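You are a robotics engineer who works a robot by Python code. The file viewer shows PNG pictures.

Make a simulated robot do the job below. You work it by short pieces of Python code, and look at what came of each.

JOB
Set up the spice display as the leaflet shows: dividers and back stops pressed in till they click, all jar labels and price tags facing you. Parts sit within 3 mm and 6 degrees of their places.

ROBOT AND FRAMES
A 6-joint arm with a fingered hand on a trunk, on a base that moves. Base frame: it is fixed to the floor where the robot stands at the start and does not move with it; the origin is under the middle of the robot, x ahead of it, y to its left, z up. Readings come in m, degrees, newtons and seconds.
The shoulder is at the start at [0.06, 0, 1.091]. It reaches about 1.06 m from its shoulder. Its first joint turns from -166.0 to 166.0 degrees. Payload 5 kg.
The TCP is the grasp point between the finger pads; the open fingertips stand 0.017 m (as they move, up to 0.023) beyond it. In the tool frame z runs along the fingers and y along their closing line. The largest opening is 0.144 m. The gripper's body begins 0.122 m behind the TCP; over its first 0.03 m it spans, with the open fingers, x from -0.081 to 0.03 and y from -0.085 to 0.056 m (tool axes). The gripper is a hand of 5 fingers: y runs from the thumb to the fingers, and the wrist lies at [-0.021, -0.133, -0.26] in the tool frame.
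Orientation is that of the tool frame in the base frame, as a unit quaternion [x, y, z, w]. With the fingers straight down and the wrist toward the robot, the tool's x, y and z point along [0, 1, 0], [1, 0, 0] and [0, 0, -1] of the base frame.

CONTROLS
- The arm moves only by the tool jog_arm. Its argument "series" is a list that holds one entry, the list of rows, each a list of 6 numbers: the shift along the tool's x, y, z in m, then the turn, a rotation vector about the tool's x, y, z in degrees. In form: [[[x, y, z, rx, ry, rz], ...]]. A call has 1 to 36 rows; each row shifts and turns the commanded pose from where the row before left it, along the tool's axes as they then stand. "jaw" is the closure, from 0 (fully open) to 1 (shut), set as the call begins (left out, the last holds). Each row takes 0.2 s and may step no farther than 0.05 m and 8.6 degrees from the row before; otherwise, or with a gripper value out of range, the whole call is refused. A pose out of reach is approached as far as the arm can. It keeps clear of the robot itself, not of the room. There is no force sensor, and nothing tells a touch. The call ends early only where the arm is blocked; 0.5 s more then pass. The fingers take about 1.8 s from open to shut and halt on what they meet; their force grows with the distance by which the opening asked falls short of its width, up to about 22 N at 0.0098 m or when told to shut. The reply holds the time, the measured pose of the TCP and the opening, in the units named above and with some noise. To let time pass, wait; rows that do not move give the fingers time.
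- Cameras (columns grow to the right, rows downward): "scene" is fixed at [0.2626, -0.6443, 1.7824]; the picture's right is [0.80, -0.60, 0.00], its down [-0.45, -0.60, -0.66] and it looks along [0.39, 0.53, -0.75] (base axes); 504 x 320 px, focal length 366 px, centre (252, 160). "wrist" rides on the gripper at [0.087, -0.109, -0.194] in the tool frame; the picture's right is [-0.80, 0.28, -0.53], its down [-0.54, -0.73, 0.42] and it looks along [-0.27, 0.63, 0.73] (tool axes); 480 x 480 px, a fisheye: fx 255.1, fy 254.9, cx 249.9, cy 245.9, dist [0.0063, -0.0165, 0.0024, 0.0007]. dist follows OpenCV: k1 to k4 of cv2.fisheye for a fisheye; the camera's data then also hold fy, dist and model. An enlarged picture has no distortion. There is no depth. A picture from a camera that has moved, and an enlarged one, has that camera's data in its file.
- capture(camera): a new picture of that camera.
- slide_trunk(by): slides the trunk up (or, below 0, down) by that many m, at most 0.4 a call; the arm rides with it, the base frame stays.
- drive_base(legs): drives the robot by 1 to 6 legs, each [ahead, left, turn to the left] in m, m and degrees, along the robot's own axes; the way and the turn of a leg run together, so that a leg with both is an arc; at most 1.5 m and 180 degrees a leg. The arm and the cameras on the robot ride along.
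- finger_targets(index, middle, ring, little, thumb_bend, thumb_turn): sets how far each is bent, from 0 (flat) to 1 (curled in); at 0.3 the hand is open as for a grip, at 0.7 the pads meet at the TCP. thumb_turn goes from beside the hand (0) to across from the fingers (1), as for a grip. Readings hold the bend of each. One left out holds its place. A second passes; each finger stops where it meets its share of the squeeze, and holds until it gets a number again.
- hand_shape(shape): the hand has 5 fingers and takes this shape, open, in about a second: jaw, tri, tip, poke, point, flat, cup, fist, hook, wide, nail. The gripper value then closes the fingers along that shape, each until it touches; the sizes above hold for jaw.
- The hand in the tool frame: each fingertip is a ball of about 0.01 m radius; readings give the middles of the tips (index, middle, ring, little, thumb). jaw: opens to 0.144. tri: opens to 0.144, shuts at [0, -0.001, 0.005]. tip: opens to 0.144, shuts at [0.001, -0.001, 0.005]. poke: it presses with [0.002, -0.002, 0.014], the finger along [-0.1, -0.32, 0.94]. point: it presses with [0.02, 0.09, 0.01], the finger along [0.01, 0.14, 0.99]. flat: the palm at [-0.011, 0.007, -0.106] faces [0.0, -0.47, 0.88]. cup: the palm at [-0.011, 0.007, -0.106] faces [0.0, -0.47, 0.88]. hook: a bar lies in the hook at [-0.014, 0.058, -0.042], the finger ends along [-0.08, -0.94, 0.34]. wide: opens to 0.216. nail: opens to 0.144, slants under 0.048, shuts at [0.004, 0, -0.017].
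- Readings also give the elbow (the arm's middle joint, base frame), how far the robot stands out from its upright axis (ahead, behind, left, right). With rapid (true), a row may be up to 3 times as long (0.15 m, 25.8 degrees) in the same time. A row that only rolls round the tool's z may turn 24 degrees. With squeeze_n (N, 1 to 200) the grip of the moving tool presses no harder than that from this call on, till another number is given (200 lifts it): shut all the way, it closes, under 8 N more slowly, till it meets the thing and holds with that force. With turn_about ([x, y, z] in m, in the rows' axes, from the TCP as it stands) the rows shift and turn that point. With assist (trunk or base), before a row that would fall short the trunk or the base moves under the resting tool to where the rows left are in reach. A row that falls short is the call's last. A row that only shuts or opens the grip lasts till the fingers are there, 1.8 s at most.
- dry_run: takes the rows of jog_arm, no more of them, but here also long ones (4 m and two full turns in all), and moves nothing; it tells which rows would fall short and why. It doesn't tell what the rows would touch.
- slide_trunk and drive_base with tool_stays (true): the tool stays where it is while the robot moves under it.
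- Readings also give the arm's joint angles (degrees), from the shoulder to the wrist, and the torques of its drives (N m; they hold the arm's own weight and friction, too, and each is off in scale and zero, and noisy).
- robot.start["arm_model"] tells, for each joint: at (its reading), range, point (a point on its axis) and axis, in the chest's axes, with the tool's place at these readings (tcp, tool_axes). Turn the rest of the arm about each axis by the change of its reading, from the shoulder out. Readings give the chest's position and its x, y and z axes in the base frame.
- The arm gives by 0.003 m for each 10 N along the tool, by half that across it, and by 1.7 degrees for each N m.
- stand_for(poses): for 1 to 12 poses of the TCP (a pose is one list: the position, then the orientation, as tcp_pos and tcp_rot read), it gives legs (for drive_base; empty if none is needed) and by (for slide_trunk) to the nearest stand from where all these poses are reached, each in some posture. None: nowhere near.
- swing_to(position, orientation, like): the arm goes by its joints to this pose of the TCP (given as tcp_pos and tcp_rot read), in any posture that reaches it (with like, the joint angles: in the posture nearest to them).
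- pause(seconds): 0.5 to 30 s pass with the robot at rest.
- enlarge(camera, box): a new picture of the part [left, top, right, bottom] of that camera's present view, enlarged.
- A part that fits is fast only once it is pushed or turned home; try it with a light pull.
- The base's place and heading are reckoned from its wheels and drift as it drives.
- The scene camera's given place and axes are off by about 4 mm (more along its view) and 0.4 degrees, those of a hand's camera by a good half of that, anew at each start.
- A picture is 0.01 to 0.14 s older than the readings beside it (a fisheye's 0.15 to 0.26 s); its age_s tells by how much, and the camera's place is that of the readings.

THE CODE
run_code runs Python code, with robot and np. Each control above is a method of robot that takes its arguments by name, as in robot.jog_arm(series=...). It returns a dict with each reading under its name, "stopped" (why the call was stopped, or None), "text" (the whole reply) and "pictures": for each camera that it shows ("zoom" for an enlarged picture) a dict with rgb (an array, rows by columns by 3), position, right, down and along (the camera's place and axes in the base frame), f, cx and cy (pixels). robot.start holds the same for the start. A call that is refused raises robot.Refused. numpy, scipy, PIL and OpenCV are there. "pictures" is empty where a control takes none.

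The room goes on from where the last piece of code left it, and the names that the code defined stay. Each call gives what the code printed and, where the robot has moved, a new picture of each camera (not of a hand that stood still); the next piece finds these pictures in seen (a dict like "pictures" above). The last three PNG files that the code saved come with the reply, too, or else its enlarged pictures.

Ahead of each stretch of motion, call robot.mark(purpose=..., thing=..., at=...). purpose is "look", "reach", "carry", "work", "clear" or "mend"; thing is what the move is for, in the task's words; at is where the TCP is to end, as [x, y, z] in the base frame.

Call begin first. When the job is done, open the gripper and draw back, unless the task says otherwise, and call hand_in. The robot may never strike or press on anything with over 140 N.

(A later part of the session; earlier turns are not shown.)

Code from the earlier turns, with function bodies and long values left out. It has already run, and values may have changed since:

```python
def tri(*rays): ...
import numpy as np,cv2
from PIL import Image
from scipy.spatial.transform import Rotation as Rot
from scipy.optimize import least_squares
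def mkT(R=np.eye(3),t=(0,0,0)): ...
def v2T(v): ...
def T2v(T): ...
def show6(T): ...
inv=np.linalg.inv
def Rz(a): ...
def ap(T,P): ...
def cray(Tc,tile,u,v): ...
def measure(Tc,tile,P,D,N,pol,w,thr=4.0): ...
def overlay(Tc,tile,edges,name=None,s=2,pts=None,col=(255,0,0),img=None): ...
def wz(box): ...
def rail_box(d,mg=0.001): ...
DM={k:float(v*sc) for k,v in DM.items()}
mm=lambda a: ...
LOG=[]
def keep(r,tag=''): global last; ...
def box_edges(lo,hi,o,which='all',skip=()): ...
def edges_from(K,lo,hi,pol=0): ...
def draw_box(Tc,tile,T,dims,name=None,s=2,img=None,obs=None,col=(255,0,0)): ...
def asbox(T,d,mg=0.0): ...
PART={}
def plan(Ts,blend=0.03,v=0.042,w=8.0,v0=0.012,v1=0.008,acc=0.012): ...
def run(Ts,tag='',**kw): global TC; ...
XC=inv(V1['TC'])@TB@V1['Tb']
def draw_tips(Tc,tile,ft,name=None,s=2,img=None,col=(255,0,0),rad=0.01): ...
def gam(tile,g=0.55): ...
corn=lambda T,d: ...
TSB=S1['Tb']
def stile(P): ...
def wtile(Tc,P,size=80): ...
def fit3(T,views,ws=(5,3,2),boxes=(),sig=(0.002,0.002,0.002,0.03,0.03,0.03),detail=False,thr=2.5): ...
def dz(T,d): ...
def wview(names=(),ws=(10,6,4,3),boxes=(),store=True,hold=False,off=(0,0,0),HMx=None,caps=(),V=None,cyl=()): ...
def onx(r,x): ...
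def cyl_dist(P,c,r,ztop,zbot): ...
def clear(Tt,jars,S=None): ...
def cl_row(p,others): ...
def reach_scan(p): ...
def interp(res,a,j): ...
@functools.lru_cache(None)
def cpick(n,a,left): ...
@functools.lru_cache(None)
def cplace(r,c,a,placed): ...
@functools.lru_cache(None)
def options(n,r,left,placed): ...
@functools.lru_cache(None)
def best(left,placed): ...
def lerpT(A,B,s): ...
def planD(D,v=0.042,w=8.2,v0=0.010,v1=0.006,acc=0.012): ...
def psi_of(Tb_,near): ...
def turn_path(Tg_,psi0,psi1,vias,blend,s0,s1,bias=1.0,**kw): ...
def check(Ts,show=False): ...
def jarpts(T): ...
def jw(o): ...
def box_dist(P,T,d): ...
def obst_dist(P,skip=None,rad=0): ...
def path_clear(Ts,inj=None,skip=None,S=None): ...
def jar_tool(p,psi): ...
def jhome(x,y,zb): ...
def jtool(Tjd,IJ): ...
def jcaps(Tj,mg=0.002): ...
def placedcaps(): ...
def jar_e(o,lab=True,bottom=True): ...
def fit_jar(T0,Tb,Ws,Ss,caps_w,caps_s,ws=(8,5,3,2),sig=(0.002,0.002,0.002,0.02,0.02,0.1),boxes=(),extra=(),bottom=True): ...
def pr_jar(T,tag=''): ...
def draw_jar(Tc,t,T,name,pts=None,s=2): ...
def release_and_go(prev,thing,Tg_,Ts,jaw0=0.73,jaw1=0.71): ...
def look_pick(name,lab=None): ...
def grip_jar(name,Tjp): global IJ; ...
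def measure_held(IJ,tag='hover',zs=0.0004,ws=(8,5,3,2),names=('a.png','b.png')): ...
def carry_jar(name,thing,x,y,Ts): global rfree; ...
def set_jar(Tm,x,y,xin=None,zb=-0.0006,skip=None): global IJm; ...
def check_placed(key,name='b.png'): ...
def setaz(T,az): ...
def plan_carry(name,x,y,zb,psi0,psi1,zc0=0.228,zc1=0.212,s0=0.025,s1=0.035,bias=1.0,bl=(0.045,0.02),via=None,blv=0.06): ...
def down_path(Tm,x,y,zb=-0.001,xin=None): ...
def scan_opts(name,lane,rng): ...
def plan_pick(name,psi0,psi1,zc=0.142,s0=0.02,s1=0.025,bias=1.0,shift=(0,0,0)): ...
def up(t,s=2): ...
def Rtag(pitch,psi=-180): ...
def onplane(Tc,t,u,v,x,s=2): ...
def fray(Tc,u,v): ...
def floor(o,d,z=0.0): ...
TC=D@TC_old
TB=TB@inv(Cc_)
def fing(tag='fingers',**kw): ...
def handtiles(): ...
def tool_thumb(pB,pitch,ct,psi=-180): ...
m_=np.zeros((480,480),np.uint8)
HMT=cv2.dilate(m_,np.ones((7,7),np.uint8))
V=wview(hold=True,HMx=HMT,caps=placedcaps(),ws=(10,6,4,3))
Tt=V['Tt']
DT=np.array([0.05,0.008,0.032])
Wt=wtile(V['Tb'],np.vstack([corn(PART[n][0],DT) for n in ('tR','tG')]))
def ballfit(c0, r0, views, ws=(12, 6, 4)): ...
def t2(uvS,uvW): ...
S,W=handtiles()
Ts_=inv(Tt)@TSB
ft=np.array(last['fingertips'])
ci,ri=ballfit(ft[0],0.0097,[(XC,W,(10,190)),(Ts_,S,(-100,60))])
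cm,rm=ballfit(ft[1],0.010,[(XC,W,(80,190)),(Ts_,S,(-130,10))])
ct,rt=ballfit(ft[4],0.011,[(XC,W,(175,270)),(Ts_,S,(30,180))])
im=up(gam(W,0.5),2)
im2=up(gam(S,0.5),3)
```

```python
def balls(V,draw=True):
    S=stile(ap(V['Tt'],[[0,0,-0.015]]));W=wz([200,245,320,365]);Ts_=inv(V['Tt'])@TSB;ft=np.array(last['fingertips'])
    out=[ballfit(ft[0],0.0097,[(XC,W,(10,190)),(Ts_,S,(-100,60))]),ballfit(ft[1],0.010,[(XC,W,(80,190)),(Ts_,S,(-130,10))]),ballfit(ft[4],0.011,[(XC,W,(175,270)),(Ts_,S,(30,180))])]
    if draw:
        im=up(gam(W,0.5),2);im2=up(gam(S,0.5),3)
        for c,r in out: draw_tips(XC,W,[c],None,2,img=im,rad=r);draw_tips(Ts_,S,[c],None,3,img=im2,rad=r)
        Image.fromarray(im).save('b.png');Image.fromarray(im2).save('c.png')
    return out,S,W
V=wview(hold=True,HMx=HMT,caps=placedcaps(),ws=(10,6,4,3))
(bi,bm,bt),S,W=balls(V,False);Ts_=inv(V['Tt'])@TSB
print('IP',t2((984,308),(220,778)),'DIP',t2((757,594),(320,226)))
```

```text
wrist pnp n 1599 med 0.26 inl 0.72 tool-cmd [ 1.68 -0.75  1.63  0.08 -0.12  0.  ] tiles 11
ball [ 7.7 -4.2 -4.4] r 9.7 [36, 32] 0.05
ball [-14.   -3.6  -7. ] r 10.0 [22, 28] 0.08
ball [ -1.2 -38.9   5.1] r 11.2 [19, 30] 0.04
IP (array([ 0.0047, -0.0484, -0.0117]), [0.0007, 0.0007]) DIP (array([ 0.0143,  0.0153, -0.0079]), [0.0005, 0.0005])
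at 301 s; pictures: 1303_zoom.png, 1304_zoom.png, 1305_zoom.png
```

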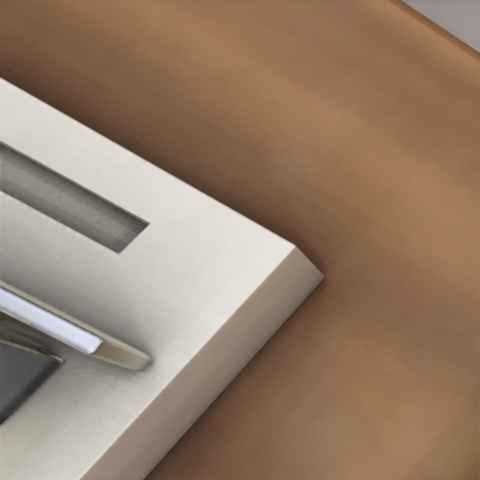

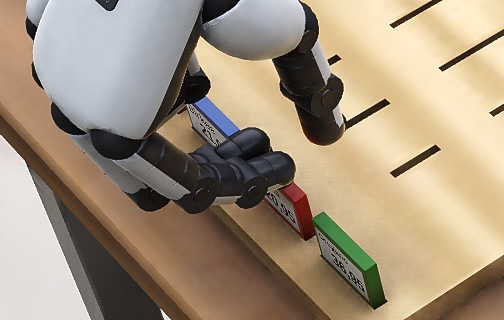

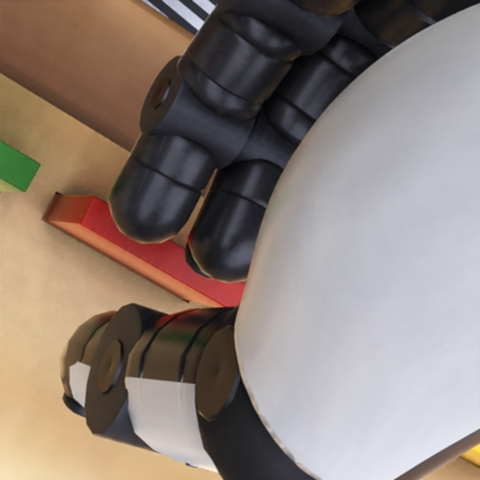

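```python
def tag_in_tool(alpha,sn,su,x):
    a=np.radians(alpha);n=np.array([0,np.cos(a),-np.sin(a)]);u=np.array([0,-np.sin(a),-np.cos(a)])
    return mkT(np.c_[np.cross(n,u),n,u],sn*n+su*u+[x,0,0])
IT0=tag_in_tool(20.6,-0.0163,0.0117,-0.011);print(IT0.round(3))
def corr(V,k=1.0):
    v=T2v(inv(TC)@TB@V['Tt']);return v2T(v*k)
def tag_pick_path(name,Ec,vias=(),**kw):
    Tg=TB@PART[name][0]@inv(IT0)@inv(Ec)
    sh=lambda d:TB@mkT(t=d)@inv(TB)@Tg
    Ts=plan([TC]+list(vias)+[sh((-0.0035,0,0.012)),sh((-0.003,0,0.001)),Tg],**kw);return Tg,Ts+[Ts[-1]]*2
Ec=mkT(t=(0.0014,-0.0003,0.0011))
Tg_,Ts=tag_pick_path('tR',Ec,blend=0.003,v=0.012,w=3,v0=0.005,v1=0.002,acc=0.005)
BALLS=np.array([np.r_[bi[0],bi[1]],np.r_[bm[0],bm[1]],np.r_[bt[0],bt[1]]])
path_clear(Ts,None,None,BALLS[:2]);path_clear(Ts,None,None,BALLS[2:]);assert check(Ts,True)
run(Ts,'reach');print(last['bend'],last['fingertips'])
V=wview(hold=True,HMx=HMT,caps=placedcaps(),ws=(10,6,4,3))
(bi,bm,bt),S,W=balls(V,False)
Ti=inv(PART['tR'][0])@V['Tt']
for c,r in (bi,bm,bt): p=ap(Ti,c);print('in tag',mm(p),'gap %.1f'%((abs(p[1])-0.004-r)*1000))
draw_box(V['Tb'],gam(W,0.6),PART['tR'][0],DT,'a.png',2);draw_box(TSB,gam(S,0.6),PART['tR'][0],DT,'b.png',3)
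```

```text
[[-1.     0.     0.    -0.011]
 [ 0.     0.936 -0.352 -0.019]
 [-0.    -0.352 -0.936 -0.005]
 [ 0.     0.     0.     1.   ]]
 hand 12tR 8tR 5tR 4tR 3tR 1tR 1tR 1tR
 hand 20tR 13tR 6tR 3tR 3tR 5tR 6tR 6tR
rows 8 end [ 11.  10. 126. -25.  71. 147.] max step [0. 1. 2. 1. 3. 1.] min|j5| 71.0 elbow 122.0 127.0 err 0.0
every row is in reach
[([-107.0, 308.0, 33.0], -180), ([-111.0, 308.0, 27.0], -180), ([-115.0, 308.0, 19.0], -180), ([-115.0, 308.0, 12.0], -180), ([-114.0, 308.0, 8.0], -180), ([-112.0, 308.0, 7.0], -180), ([-112.0, 308.0, 7.0], -180), ([-112.0, 308.0, 7.0], -180)]
reach t 302.5 stopped None read-cmd(tool) [ 2.38  1.1  -1.54 -0.19  0.16  0.28] w 0.021 q [ 11.4   9.7 126.  -25.2  70.8 146.7] chest z 1.0911
[0.75, 0.75, 0.95, 0.96, 0.6, 1.0] [[0.0068, -0.0058, -0.0045], [-0.0133, -0.0029, -0.0071], [-0.0346, -0.01, -0.0791], [-0.0514, -0.0115, -0.0885], [-0.0008, -0.0383, 0.005]]
wrist pnp n 1415 med 0.28 inl 0.76 tool-cmd [ 2.38 -0.54  0.89 -0.21  0.1   0.02] tiles 10
ball [ 9.5 -7.6 -9. ] r 9.7 [36, 30] 0.3
ball [-14.1  -4.   -6.6] r 9.6 [22, 23] 0.11
ball [ -1.7 -39.    5.9] r 11.3 [19, 30] 0.05
in tag [-21.4  12.2  -0.3] gap -1.5
in tag [ 2.1 14.6 -3.8] gap 1.1
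in tag [-10.3 -22.5  -3.4] gap 7.2
at 303 s; pictures: scene, wrist, a.png, b.png
```

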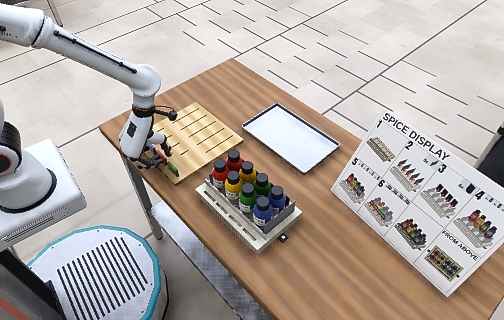

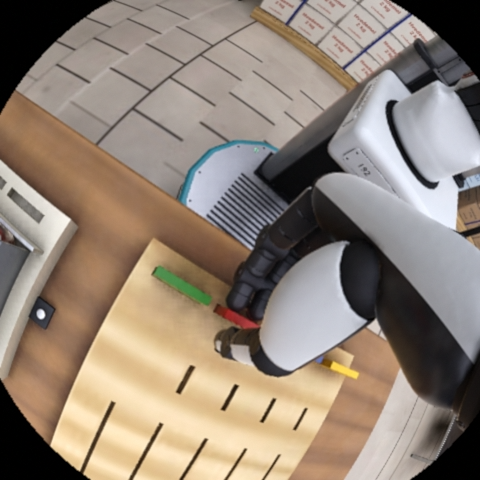

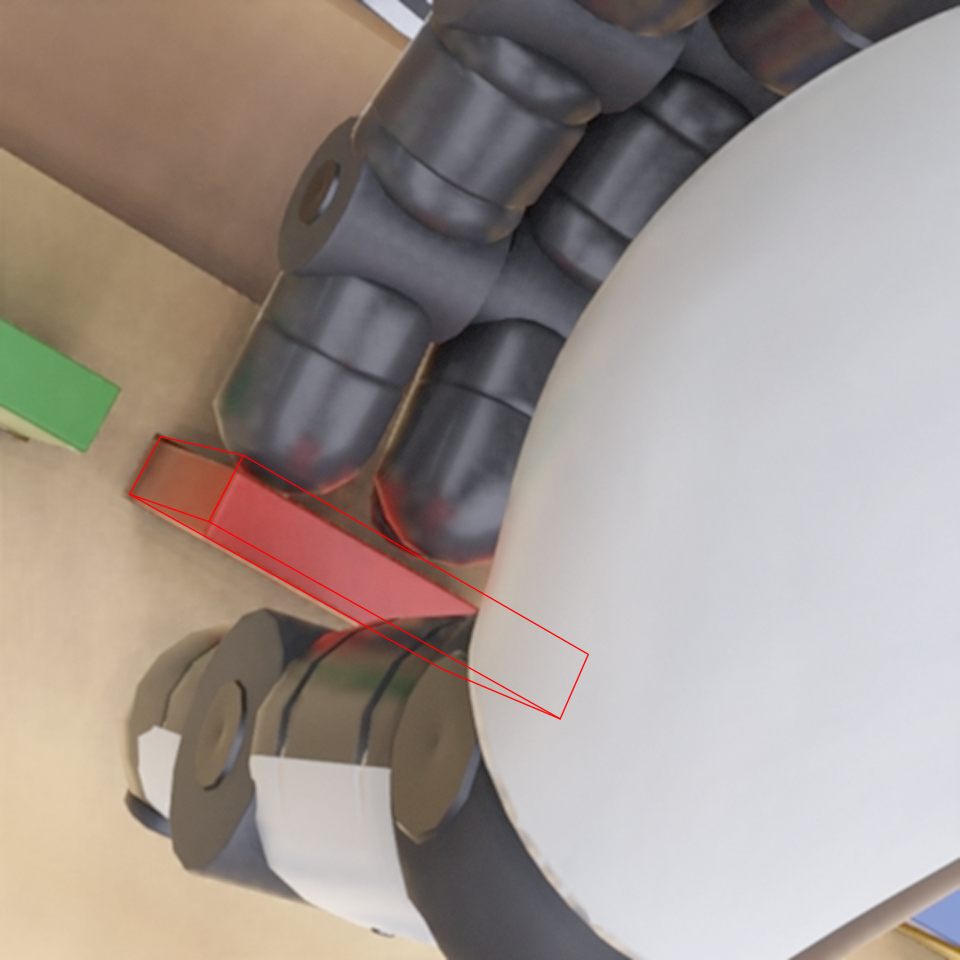

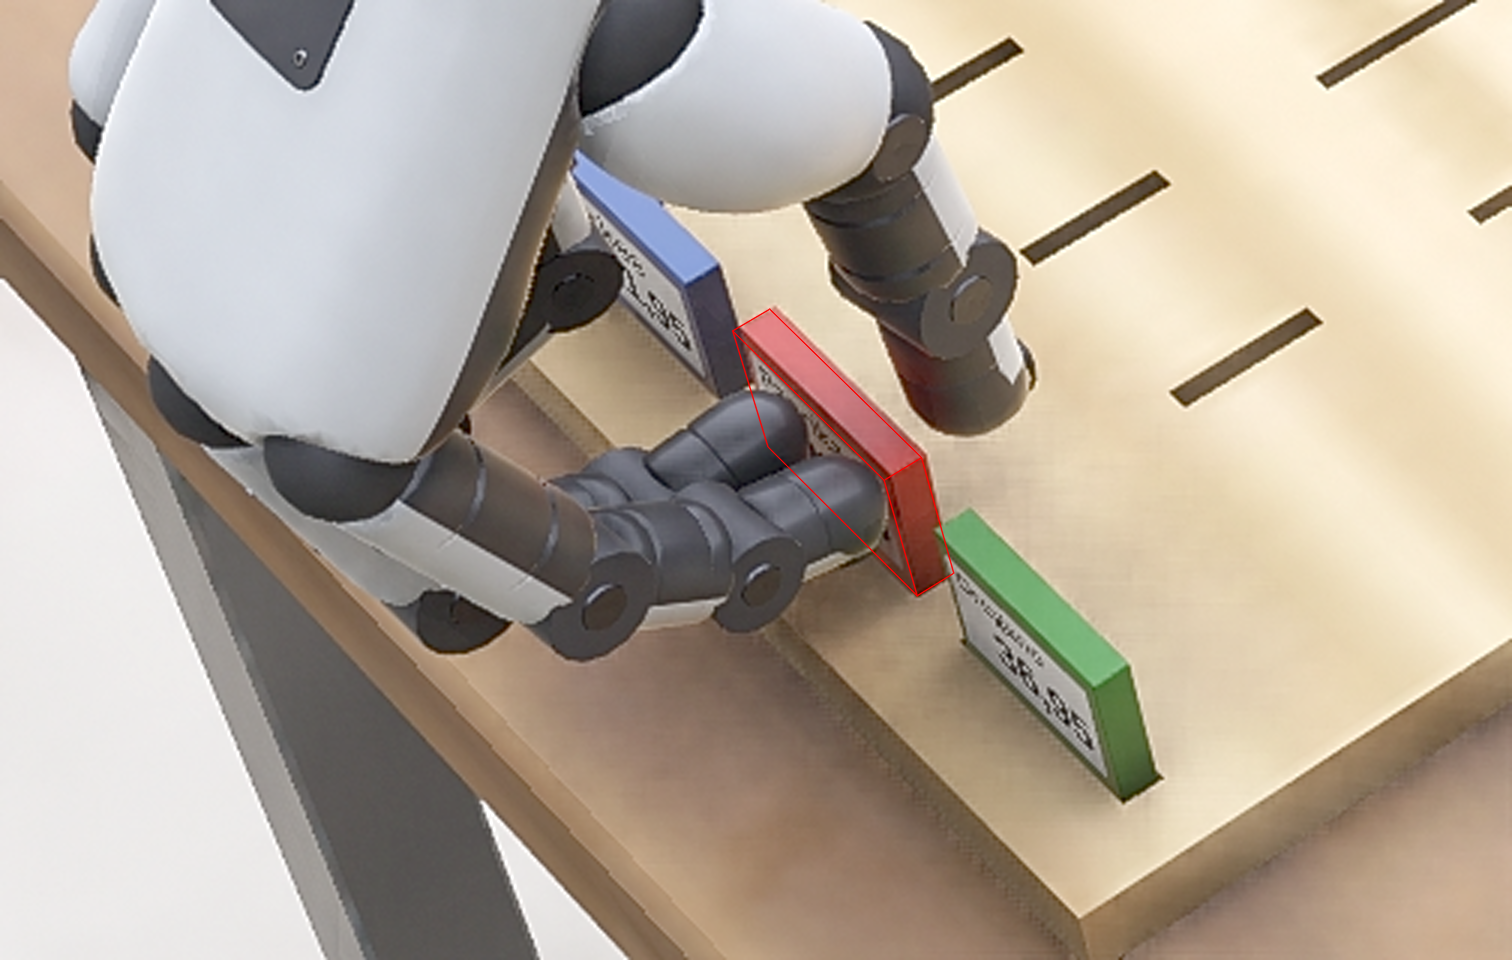

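```python
r=fing(thumb_bend=0.615)
def tag_e(o,H,parts='all'):
    lo,hi=(-0.025,-0.004,-H),(0.025,0.004,0);K=box_edges(lo,hi,o)
    if parts=='top': K=[k for k in K if not(k[0]!=2 and k[2]==0)]
    return [(a,b,n,0,0,1) for a,b,n,p in edges_from(K,lo,hi)]
def fingcaps(Tt,mg=0.001):
    ft=np.array(last['fingertips']);C=[]
    for k in (0,1): C+=[(ft[k],ft[k]+[0,0.018,-0.012],0.0102+mg),(ft[k]+[0,0.018,-0.012],ft[k]+[0.003,0.036,-0.036],0.013+mg),(ft[k]+[0.003,0.036,-0.036],np.array([ft[k][0]*1.5,0.045,-0.097]),0.014+mg)]
    ip=np.array([0,ft[4][1]*0.67-0.0225,-0.0232]);mp=np.array([0,ft[4][1]*0.35-0.043,-0.066])
    C+=[(ft[4],ip,0.0115+mg),(ip+[0.005,0,0],ip-[0.005,0,0],0.0135+mg),(ip,mp,0.0135+mg),(mp,mp+[0,0,-0.004],0.017),(np.array([0,-0.046,-0.09]),np.array([-0.003,-0.05,-0.105]),0.0245)]
    return [(ap(Tt,a),ap(Tt,b),q) for a,b,q in C]
def fit_tag(T0,V,H,parts='all',ws=(10,6,4,3,2),sig=(0.002,0.002,0.002,0.06,0.06,0.06),skip=(),boxes=(),draw=True,usew=True,uses=True):
    P=corn(T0,(0.05,0.008,H))
    if 'Wg' not in V: V['Wg']=wtile(V['Tb'],P);V['Sg']=stile(P)
    cp=fingcaps(V['Tt'])+placedcaps();fn=lambda o:tag_e(o,H,parts)
    bx=[asbox(*PART[n],0.0005) for n in PART if n not in skip]+[rail_box(DM)]+list(boxes)
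    views=([(V['Tb'],[V['Wg']],cp,fn)] if usew else [])+([(TSB,[V['Sg']],cp,fn)] if uses else [])
    T,obs=fit3(T0,views,ws=ws,boxes=bx,sig=sig,detail=True)
    if draw and usew and uses:
        draw_box(V['Tb'],gam(V['Wg'],0.7),T,(0.05,0.008,H),'a.png',2,obs=obs[0]);draw_box(TSB,gam(V['Sg'],0.7),T,(0.05,0.008,H),'b.png',3,obs=obs[1])
    return T
def pr_tag(T,H,tag=''):
    e=Rot.from_matrix(Rz(90).T@T[:3,:3]).as_euler('xyz',degrees=True)
    print(tag,'top',mm(T[:3,3]),'bottom',mm(ap(T,[0,0,-H])),'lean fwd %.1f roll %.1f yaw %.1f'%(-e[0],e[1],e[2]))
V=wview(hold=True,HMx=HMT,caps=placedcaps(),ws=(10,6,4,3))
HOLDB=(np.eye(4),(-0.125,0.2,-0.03),(0.17,0.5,-0.0135))
Tp=fit_tag(PART['tR'][0],V,0.032,'top',skip=('tR',),boxes=[HOLDB]);pr_tag(Tp,0.04,'tag')
Ti=inv(Tp)@V['Tt'];print('tips in tag',mm(ap(Ti,np.array(last['fingertips'])[[0,1,4]])),'in tool',show6(inv(IT0)@inv(V['Tt'])@Tp))
```

```text
fingers t 303.8 None w 0.0139 [0.75, 0.75, 0.95, 0.96, 0.68, 1.0] [[7.9, -6.6, -5.8], [-13.3, -2.9, -7.1], [-34.6, -10.0, -79.1], [-51.4, -11.5, -88.5], [1.5, -31.9, 6.2]]
wrist pnp n 1417 med 0.28 inl 0.76 tool-cmd [ 2.51 -0.53  0.94 -0.19  0.08  0.03] tiles 10
   edges [(0, 0, 3, 0.6, 1.0), (0, 1, 8, -0.3, 1.0), (0, 2, 5, 0.5, 0.6), (0, 4, 21, -0.3, 0.7), (0, 5, 14, -0.0, 1.0), (1, 0, 26, -0.3, 0.9), (1, 1, 24, -0.2, 1.0), (1, 2, 5, -0.1, 1.0), (1, 3, 5, 0.3, 1.0), (1, 4, 11, -0.2, 1.0), (1, 5, 15, 2.0, 0.4), (1, 6, 10, -0.2, 1.0)]
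tag top [-94.3 318.8  16.5] bottom [-94.7 319.1 -23.5] lean fwd -0.6 roll -0.4 yaw 0.1
tips in tag [[-20.8  12.6  -2.2]
 [  0.4  16.5  -2.5]
 [-14.5 -15.3  -4.4]] in tool [ 1.95 -0.44 -1.62  0.42 -0.5   0.12]
at 304 s; pictures: scene, wrist, a.png, b.png
```

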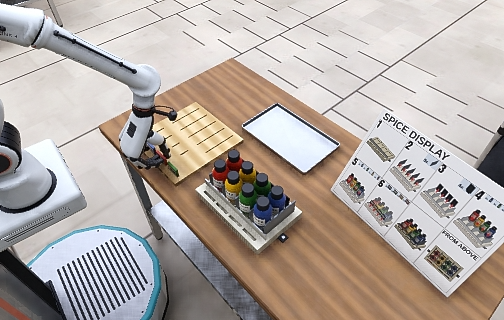

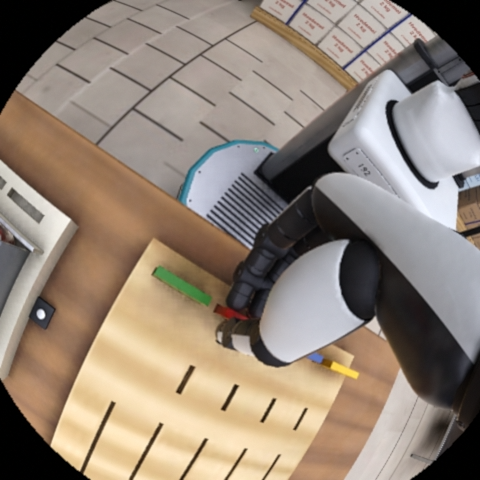

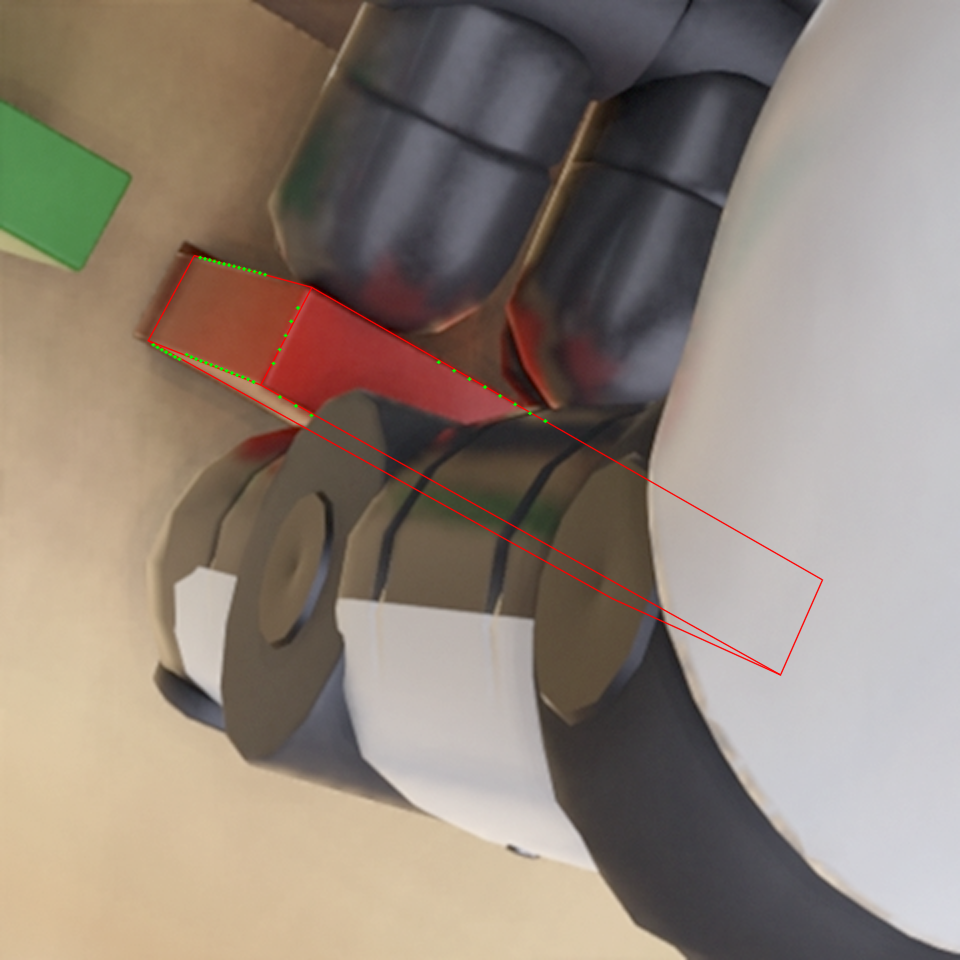

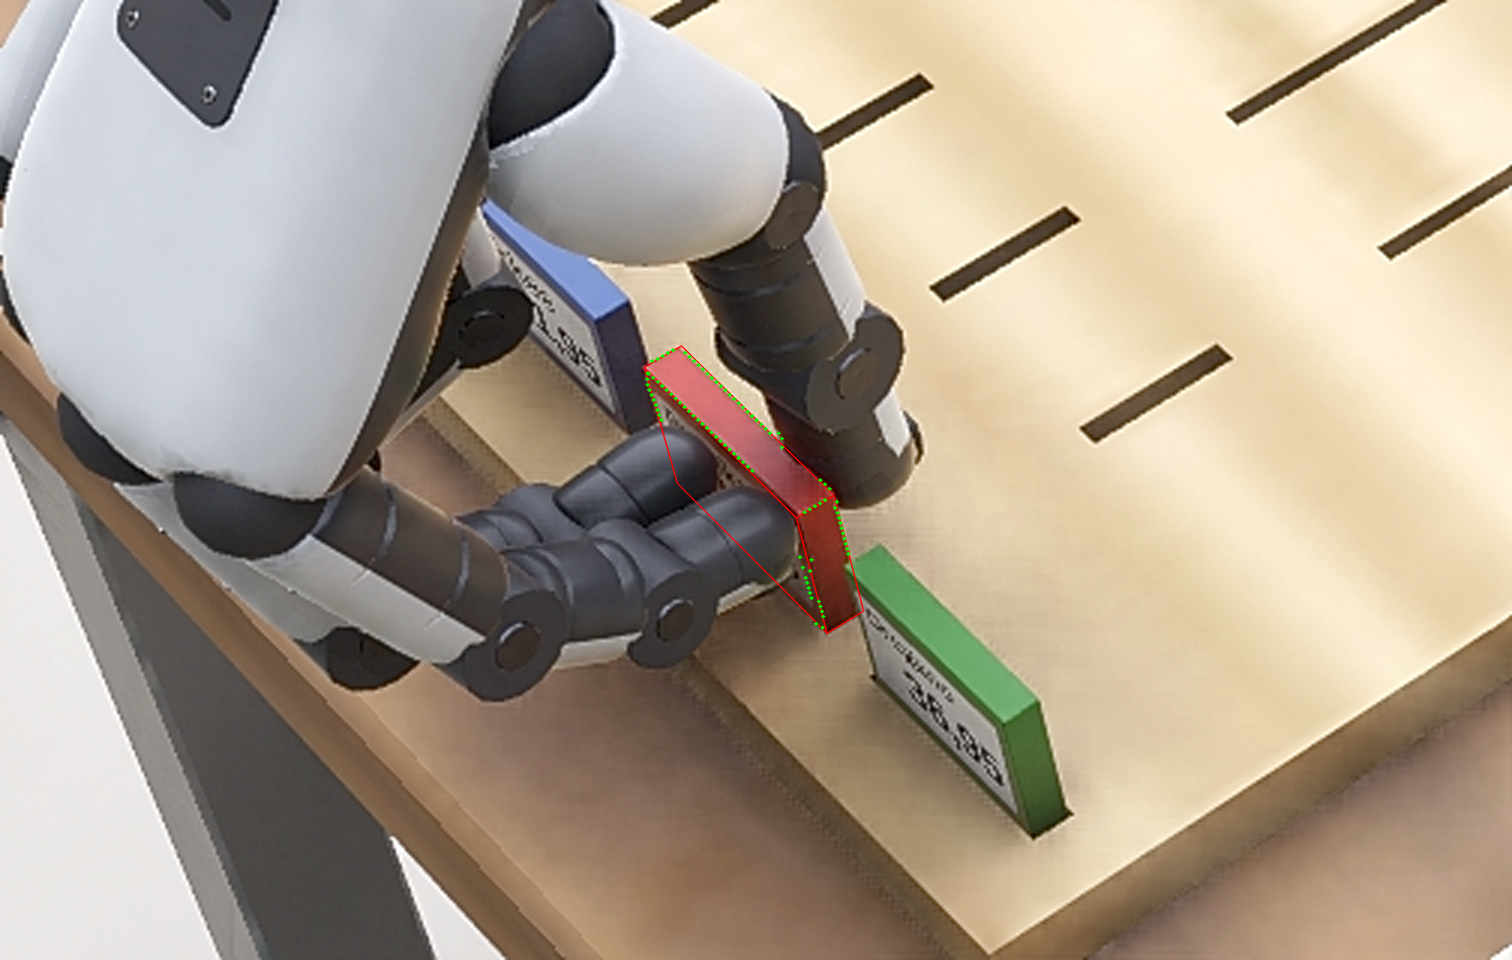

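```python
Vg=dict(V);Vg.pop('Wg');Vg.pop('Sg')
Tgm=fit_tag(PART['tG'][0],Vg,0.032,'top',skip=('tG',),boxes=[HOLDB],sig=(0.002,0.002,0.003,0.002,0.002,0.02));pr_tag(Tgm,0.04,'green')
Tp=fit_tag(PART['tR'][0],V,0.032,'top',skip=('tR',),boxes=[HOLDB],sig=(0.002,0.002,0.0001,0.06,0.002,0.03),draw=False);pr_tag(Tp,0.04,'tag')
Ti=inv(Tp)@V['Tt'];print('tips in tag',mm(ap(Ti,np.array(last['fingertips'])[[0,1,4]])))
(bi,bm,bt),S,W=balls(V,False);Ts_=inv(V['Tt'])@TSB
im=up(gam(W,0.5),2);im2=up(gam(S,0.5),3);ft=np.array(last['fingertips'])[[0,1,4]]
for c,r_ in zip(ft,(0.0097,0.010,0.0112)): draw_tips(XC,W,[c],None,2,img=im,rad=r_);draw_tips(Ts_,S,[c],None,3,img=im2,rad=r_)
Image.fromarray(np.hstack([im[250:900,50:650],im2[200:850,600:1200]])).save('c.png')
```

```text
edges [(0, 0, 33, 0.1, 1.0), (0, 1, 33, -1.3, 0.5), (0, 2, 5, 0.8, 0.8), (0, 3, 5, 0.0, 1.0), (0, 4, 8, 2.5, 0.0), (0, 5, 21, -0.2, 0.8), (0, 6, 21, -0.2, 0.8), (1, 0, 33, -0.3, 1.0), (1, 1, 33, -0.2, 1.0), (1, 2, 5, -0.7, 1.0), (1, 3, 5, 0.4, 1.0), (1, 4, 21, -0.8, 1.0), (1, 5, 6, 1.1, 0.5), (1, 6, 21, -0.2, 0.7)]
green top [-94.8 252.2  17.3] bottom [-94.9 252.2 -22.7] lean fwd -0.1 roll -0.0 yaw -0.0
   edges [(0, 0, 3, 1.3, 0.0), (0, 1, 10, -2.5, 0.2), (0, 2, 5, -0.6, 0.6), (0, 4, 21, -0.0, 0.7), (0, 5, 15, -0.0, 1.0), (1, 0, 27, -0.4, 0.9), (1, 1, 25, -0.1, 1.0), (1, 2, 5, 0.8, 1.0), (1, 3, 5, -0.3, 1.0), (1, 4, 12, -0.9, 0.8), (1, 5, 15, -0.4, 0.8), (1, 6, 10, -0.7, 0.8)]
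tag top [-94.6 318.1  18. ] bottom [-94.6 318.1 -22. ] lean fwd 0.0 roll 0.0 yaw 0.9
tips in tag [[-19.9  12.6  -3.7]
 [  1.4  16.2  -3.8]
 [-14.  -15.4  -6.1]]
ball [ 9.1 -6.5 -9. ] r 10.2 [34, 29] 0.23
ball [-13.6  -8.7  -6.7] r 7.4 [12, 22] 0.33
ball [  0.2 -31.    7. ] r 10.7 [19, 21] 0.09
at 304 s; pictures: a.png, b.png, c.png
```

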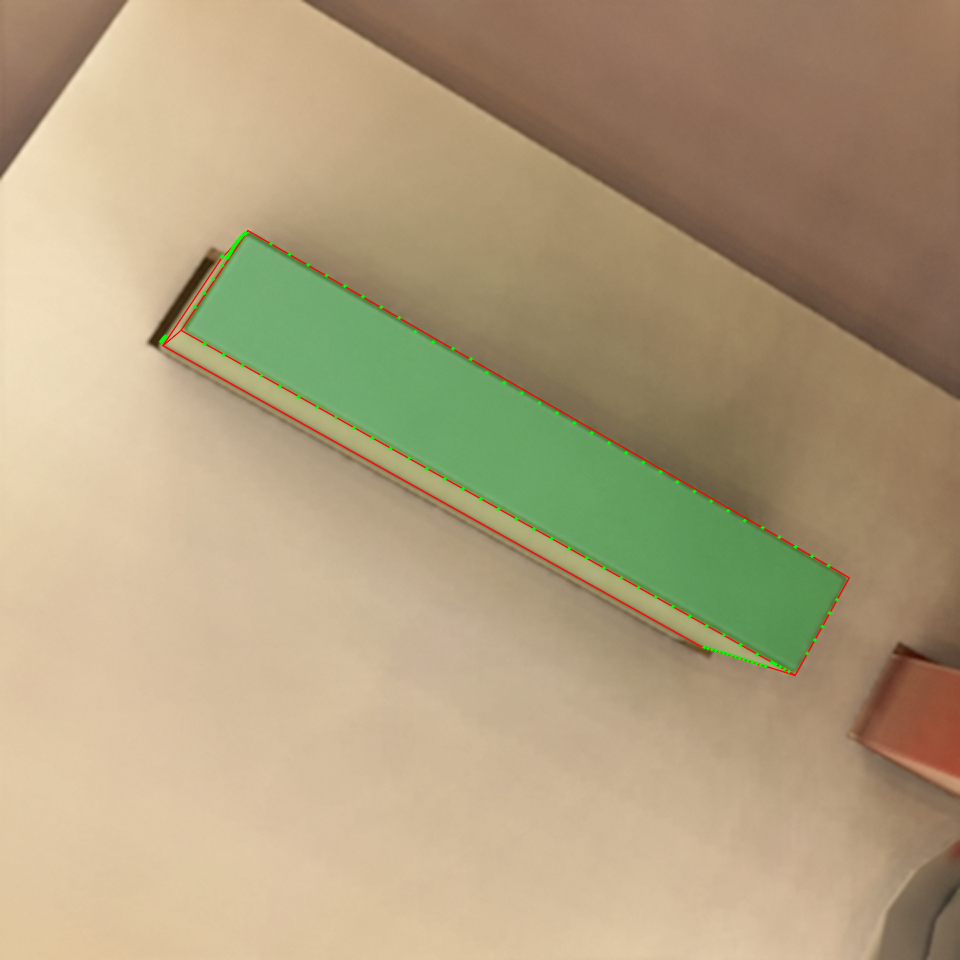

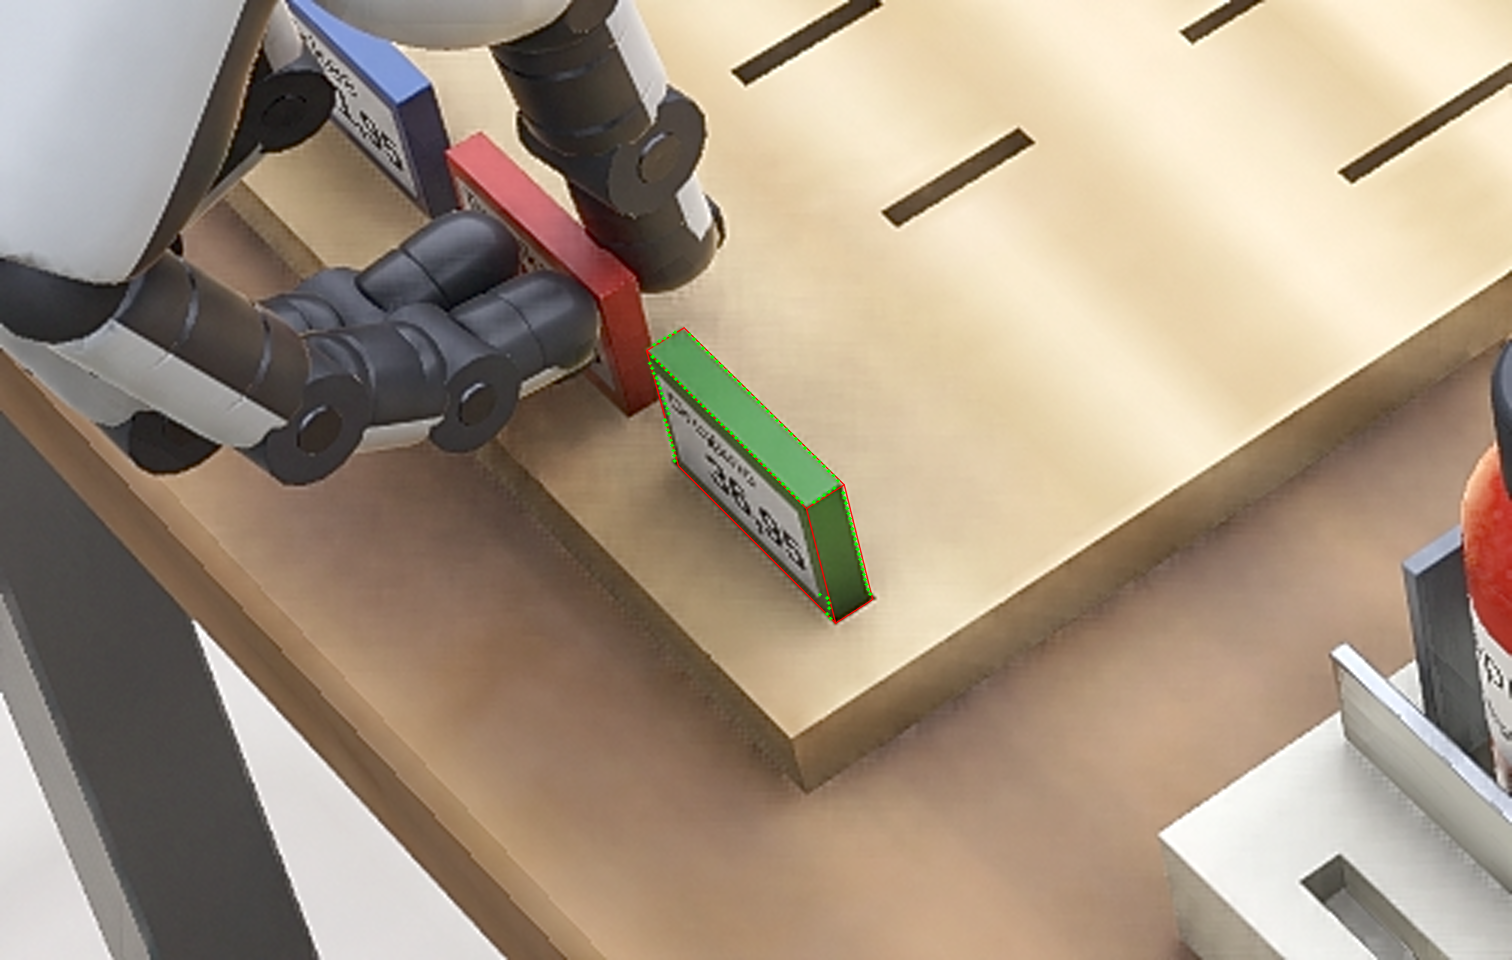

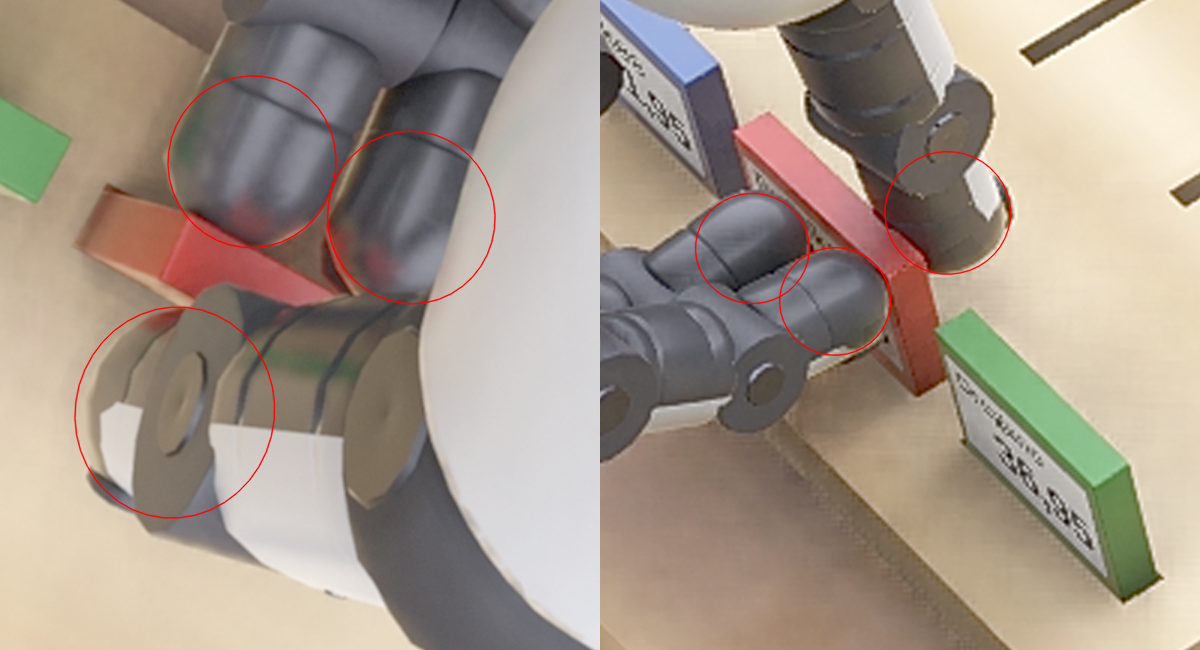

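```python
for n in ('tY','tB','tR','tG'): PART[n][0][2,3]=0.0175
Tp[2,3]=0.0175;ITv=inv(V['Tt'])@Tp
robot.mark(purpose='carry',thing='red price tag',at=[float(x) for x in ap(TB,[-0.095,0.077,0.024])])
Ts=plan([TC,dz(TC,0.018)],v=0.008,v0=0.003,v1=0.004,acc=0.004);Ts+=[Ts[-1]]*2
run(Ts,'lift');print(last['bend'],last['fingertips'])
HELD=PART.pop('tR')
V=wview(hold=True,HMx=HMT,caps=placedcaps(),ws=(10,6,4,3))
HT=0.040
Tp=fit_tag(V['Tt']@ITv,V,HT,'top',boxes=[HOLDB],ws=(14,8,5,3,2),sig=(0.002,0.002,0.001,0.1,0.1,0.1));pr_tag(Tp,HT,'tag')
Ti=inv(Tp)@V['Tt'];print('tips in tag',mm(ap(Ti,np.array(last['fingertips'])[[0,1,4]])),'change',show6(inv(V['Tt']@ITv)@Tp))
```

```text
lift t 305.0 stopped None read-cmd(tool) [ 1.93  1.68 -1.01 -0.19  0.16  0.28] w 0.0137 q [ 11.3   7.7 125.3 -26.1  74.  145.3] chest z 1.091
[0.75, 0.75, 0.95, 0.96, 0.68, 1.0] [[0.0079, -0.0066, -0.0058], [-0.0133, -0.0029, -0.0071], [-0.0346, -0.01, -0.0791], [-0.0514, -0.0115, -0.0885], [0.0015, -0.0319, 0.0062]]
wrist pnp n 1728 med 0.28 inl 0.74 tool-cmd [ 1.91 -0.82  0.92 -0.18  0.06 -0.01] tiles 11
   edges [(0, 1, 12, -0.1, 0.6), (0, 2, 5, 0.0, 1.0), (0, 4, 26, -0.1, 1.0), (0, 5, 23, -0.0, 1.0), (1, 0, 26, -0.2, 1.0), (1, 1, 14, -0.3, 1.0), (1, 2, 5, 0.2, 0.8), (1, 3, 5, -0.2, 1.0), (1, 4, 23, -0.2, 1.0), (1, 5, 20, -0.1, 0.6), (1, 6, 3, -0.6, 0.7)]
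tag top [-95.2 319.2  32.9] bottom [-92.4 313.5  -6.6] lean fwd 3.2 roll 8.6 yaw 4.7
tips in tag [[-19.3  13.3  -2.7]
 [  1.9  15.3   0.5]
 [-14.9 -14.9  -6.1]] change [ 0.56  0.83 -2.71 -3.48  8.49  4.01]
at 305 s; pictures: scene, wrist, a.png, b.png
```

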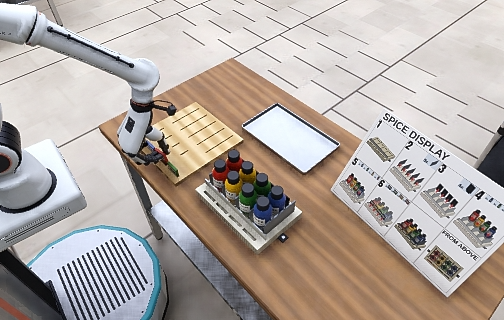

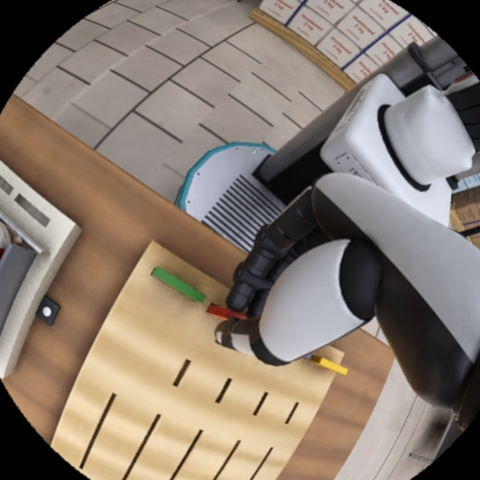

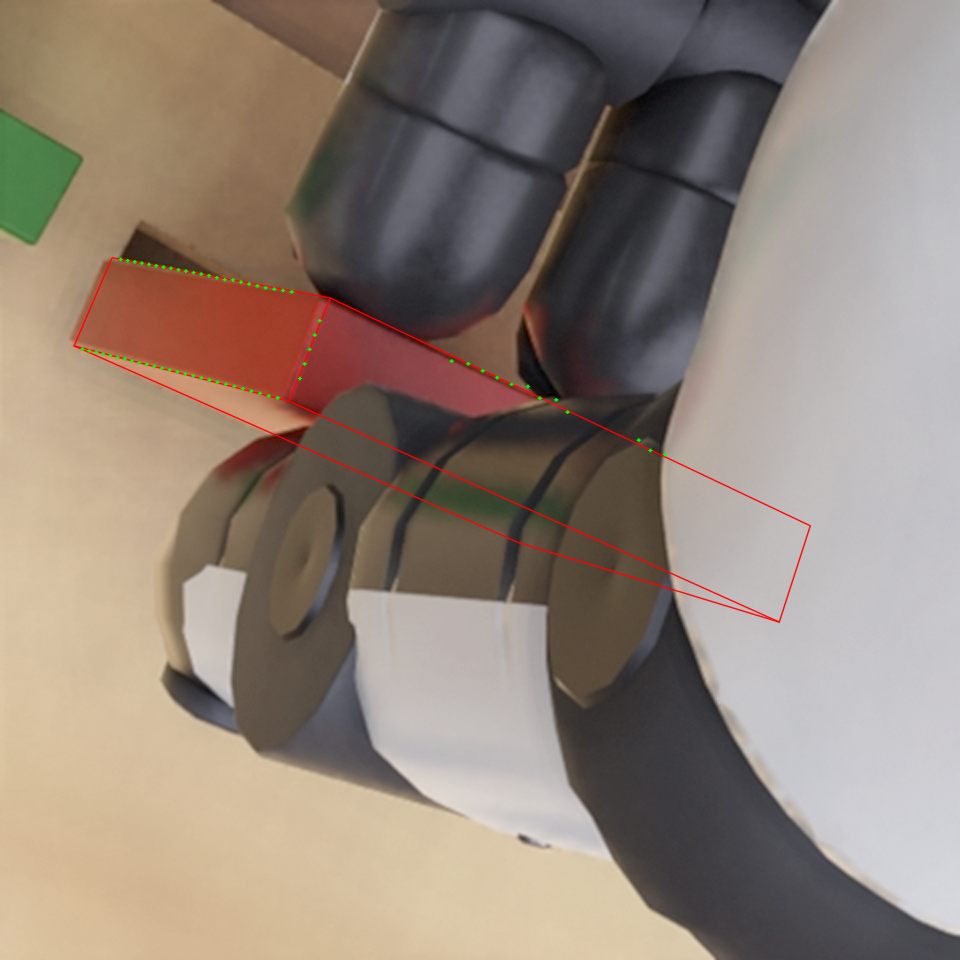

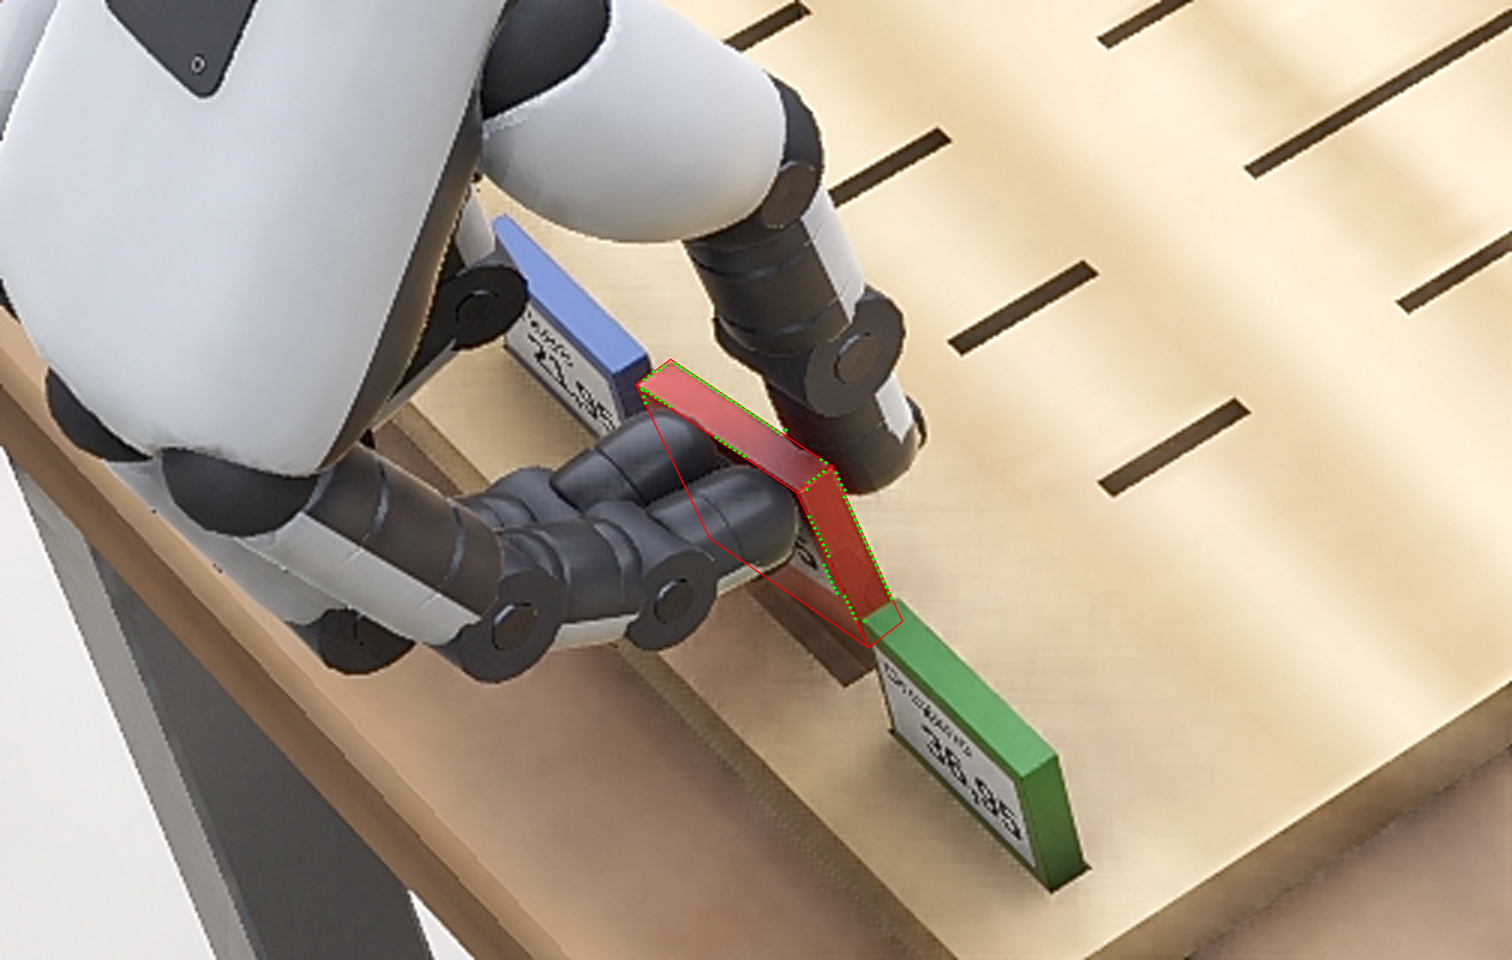

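```python
S,W=V['Sg'],V['Wg'];Ts_=inv(V['Tt'])@TSB
print('IP',t2((855,357),(307,565)),'MP',t2((795,190),(603,565)))
for tag,r in LOG[-8:]: print(tag,r['t'],r['width'],r['bend'],r['fingertips'][4])
im=up(gam(S,0.5),6)[900:1500,1200:1950]
im2=up(gam(S,0.5),6)
for H,col in ((0.040,(255,0,0)),(0.043,(0,0,255))): im2=overlay(TSB,S,[(ap(Tp,[-.025,.004,-H]),ap(Tp,[.025,.004,-H]))],None,6,img=im2,col=col)
Image.fromarray(np.hstack([im,im2[900:1500,1200:1950]])).save('a.png')
im=up(gam(W,0.5),4)
for H,col in ((0.040,(255,0,0)),(0.043,(0,0,255))): im=overlay(V['Tb'],W,[(ap(Tp,[-.025,.004,-H]),ap(Tp,[-.025,-.004,-H]))],None,4,img=im,col=col)
Image.fromarray(im[350:950,50:850]).save('b.png')
```

```text
IP (array([ 0.0132, -0.0412, -0.0223]), [0.0003, 0.0003]) MP (array([ 0.0198, -0.0534, -0.072 ]), [0.0002, 0.0002])
lift 293.7 0.0399 [0.59, 0.59, 0.95, 0.96, 0.59, 1.0] [-0.0001, -0.0318, 0.0042]
drive 295.5 0.0399 [0.59, 0.59, 0.95, 0.96, 0.59, 1.0] [-0.0001, -0.0318, 0.0042]
fingers 296.8 0.0328 [0.66, 0.69, 0.95, 0.96, 0.6, 1.0] [-0.0007, -0.0287, 0.0036]
reach 299.9 0.0151 [0.73, 0.73, 0.95, 0.96, 0.6, 1.0] [0.0005, -0.029, 0.0034]
fingers 300.8 0.021 [0.75, 0.75, 0.95, 0.96, 0.6, 1.0] [-0.0008, -0.0383, 0.005]
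reach 302.5 0.021 [0.75, 0.75, 0.95, 0.96, 0.6, 1.0] [-0.0008, -0.0383, 0.005]
fingers 303.8 0.0139 [0.75, 0.75, 0.95, 0.96, 0.68, 1.0] [0.0015, -0.0319, 0.0062]
lift 305.0 0.0137 [0.75, 0.75, 0.95, 0.96, 0.68, 1.0] [0.0015, -0.0319, 0.0062]
at 305 s; pictures: a.png, b.png
```

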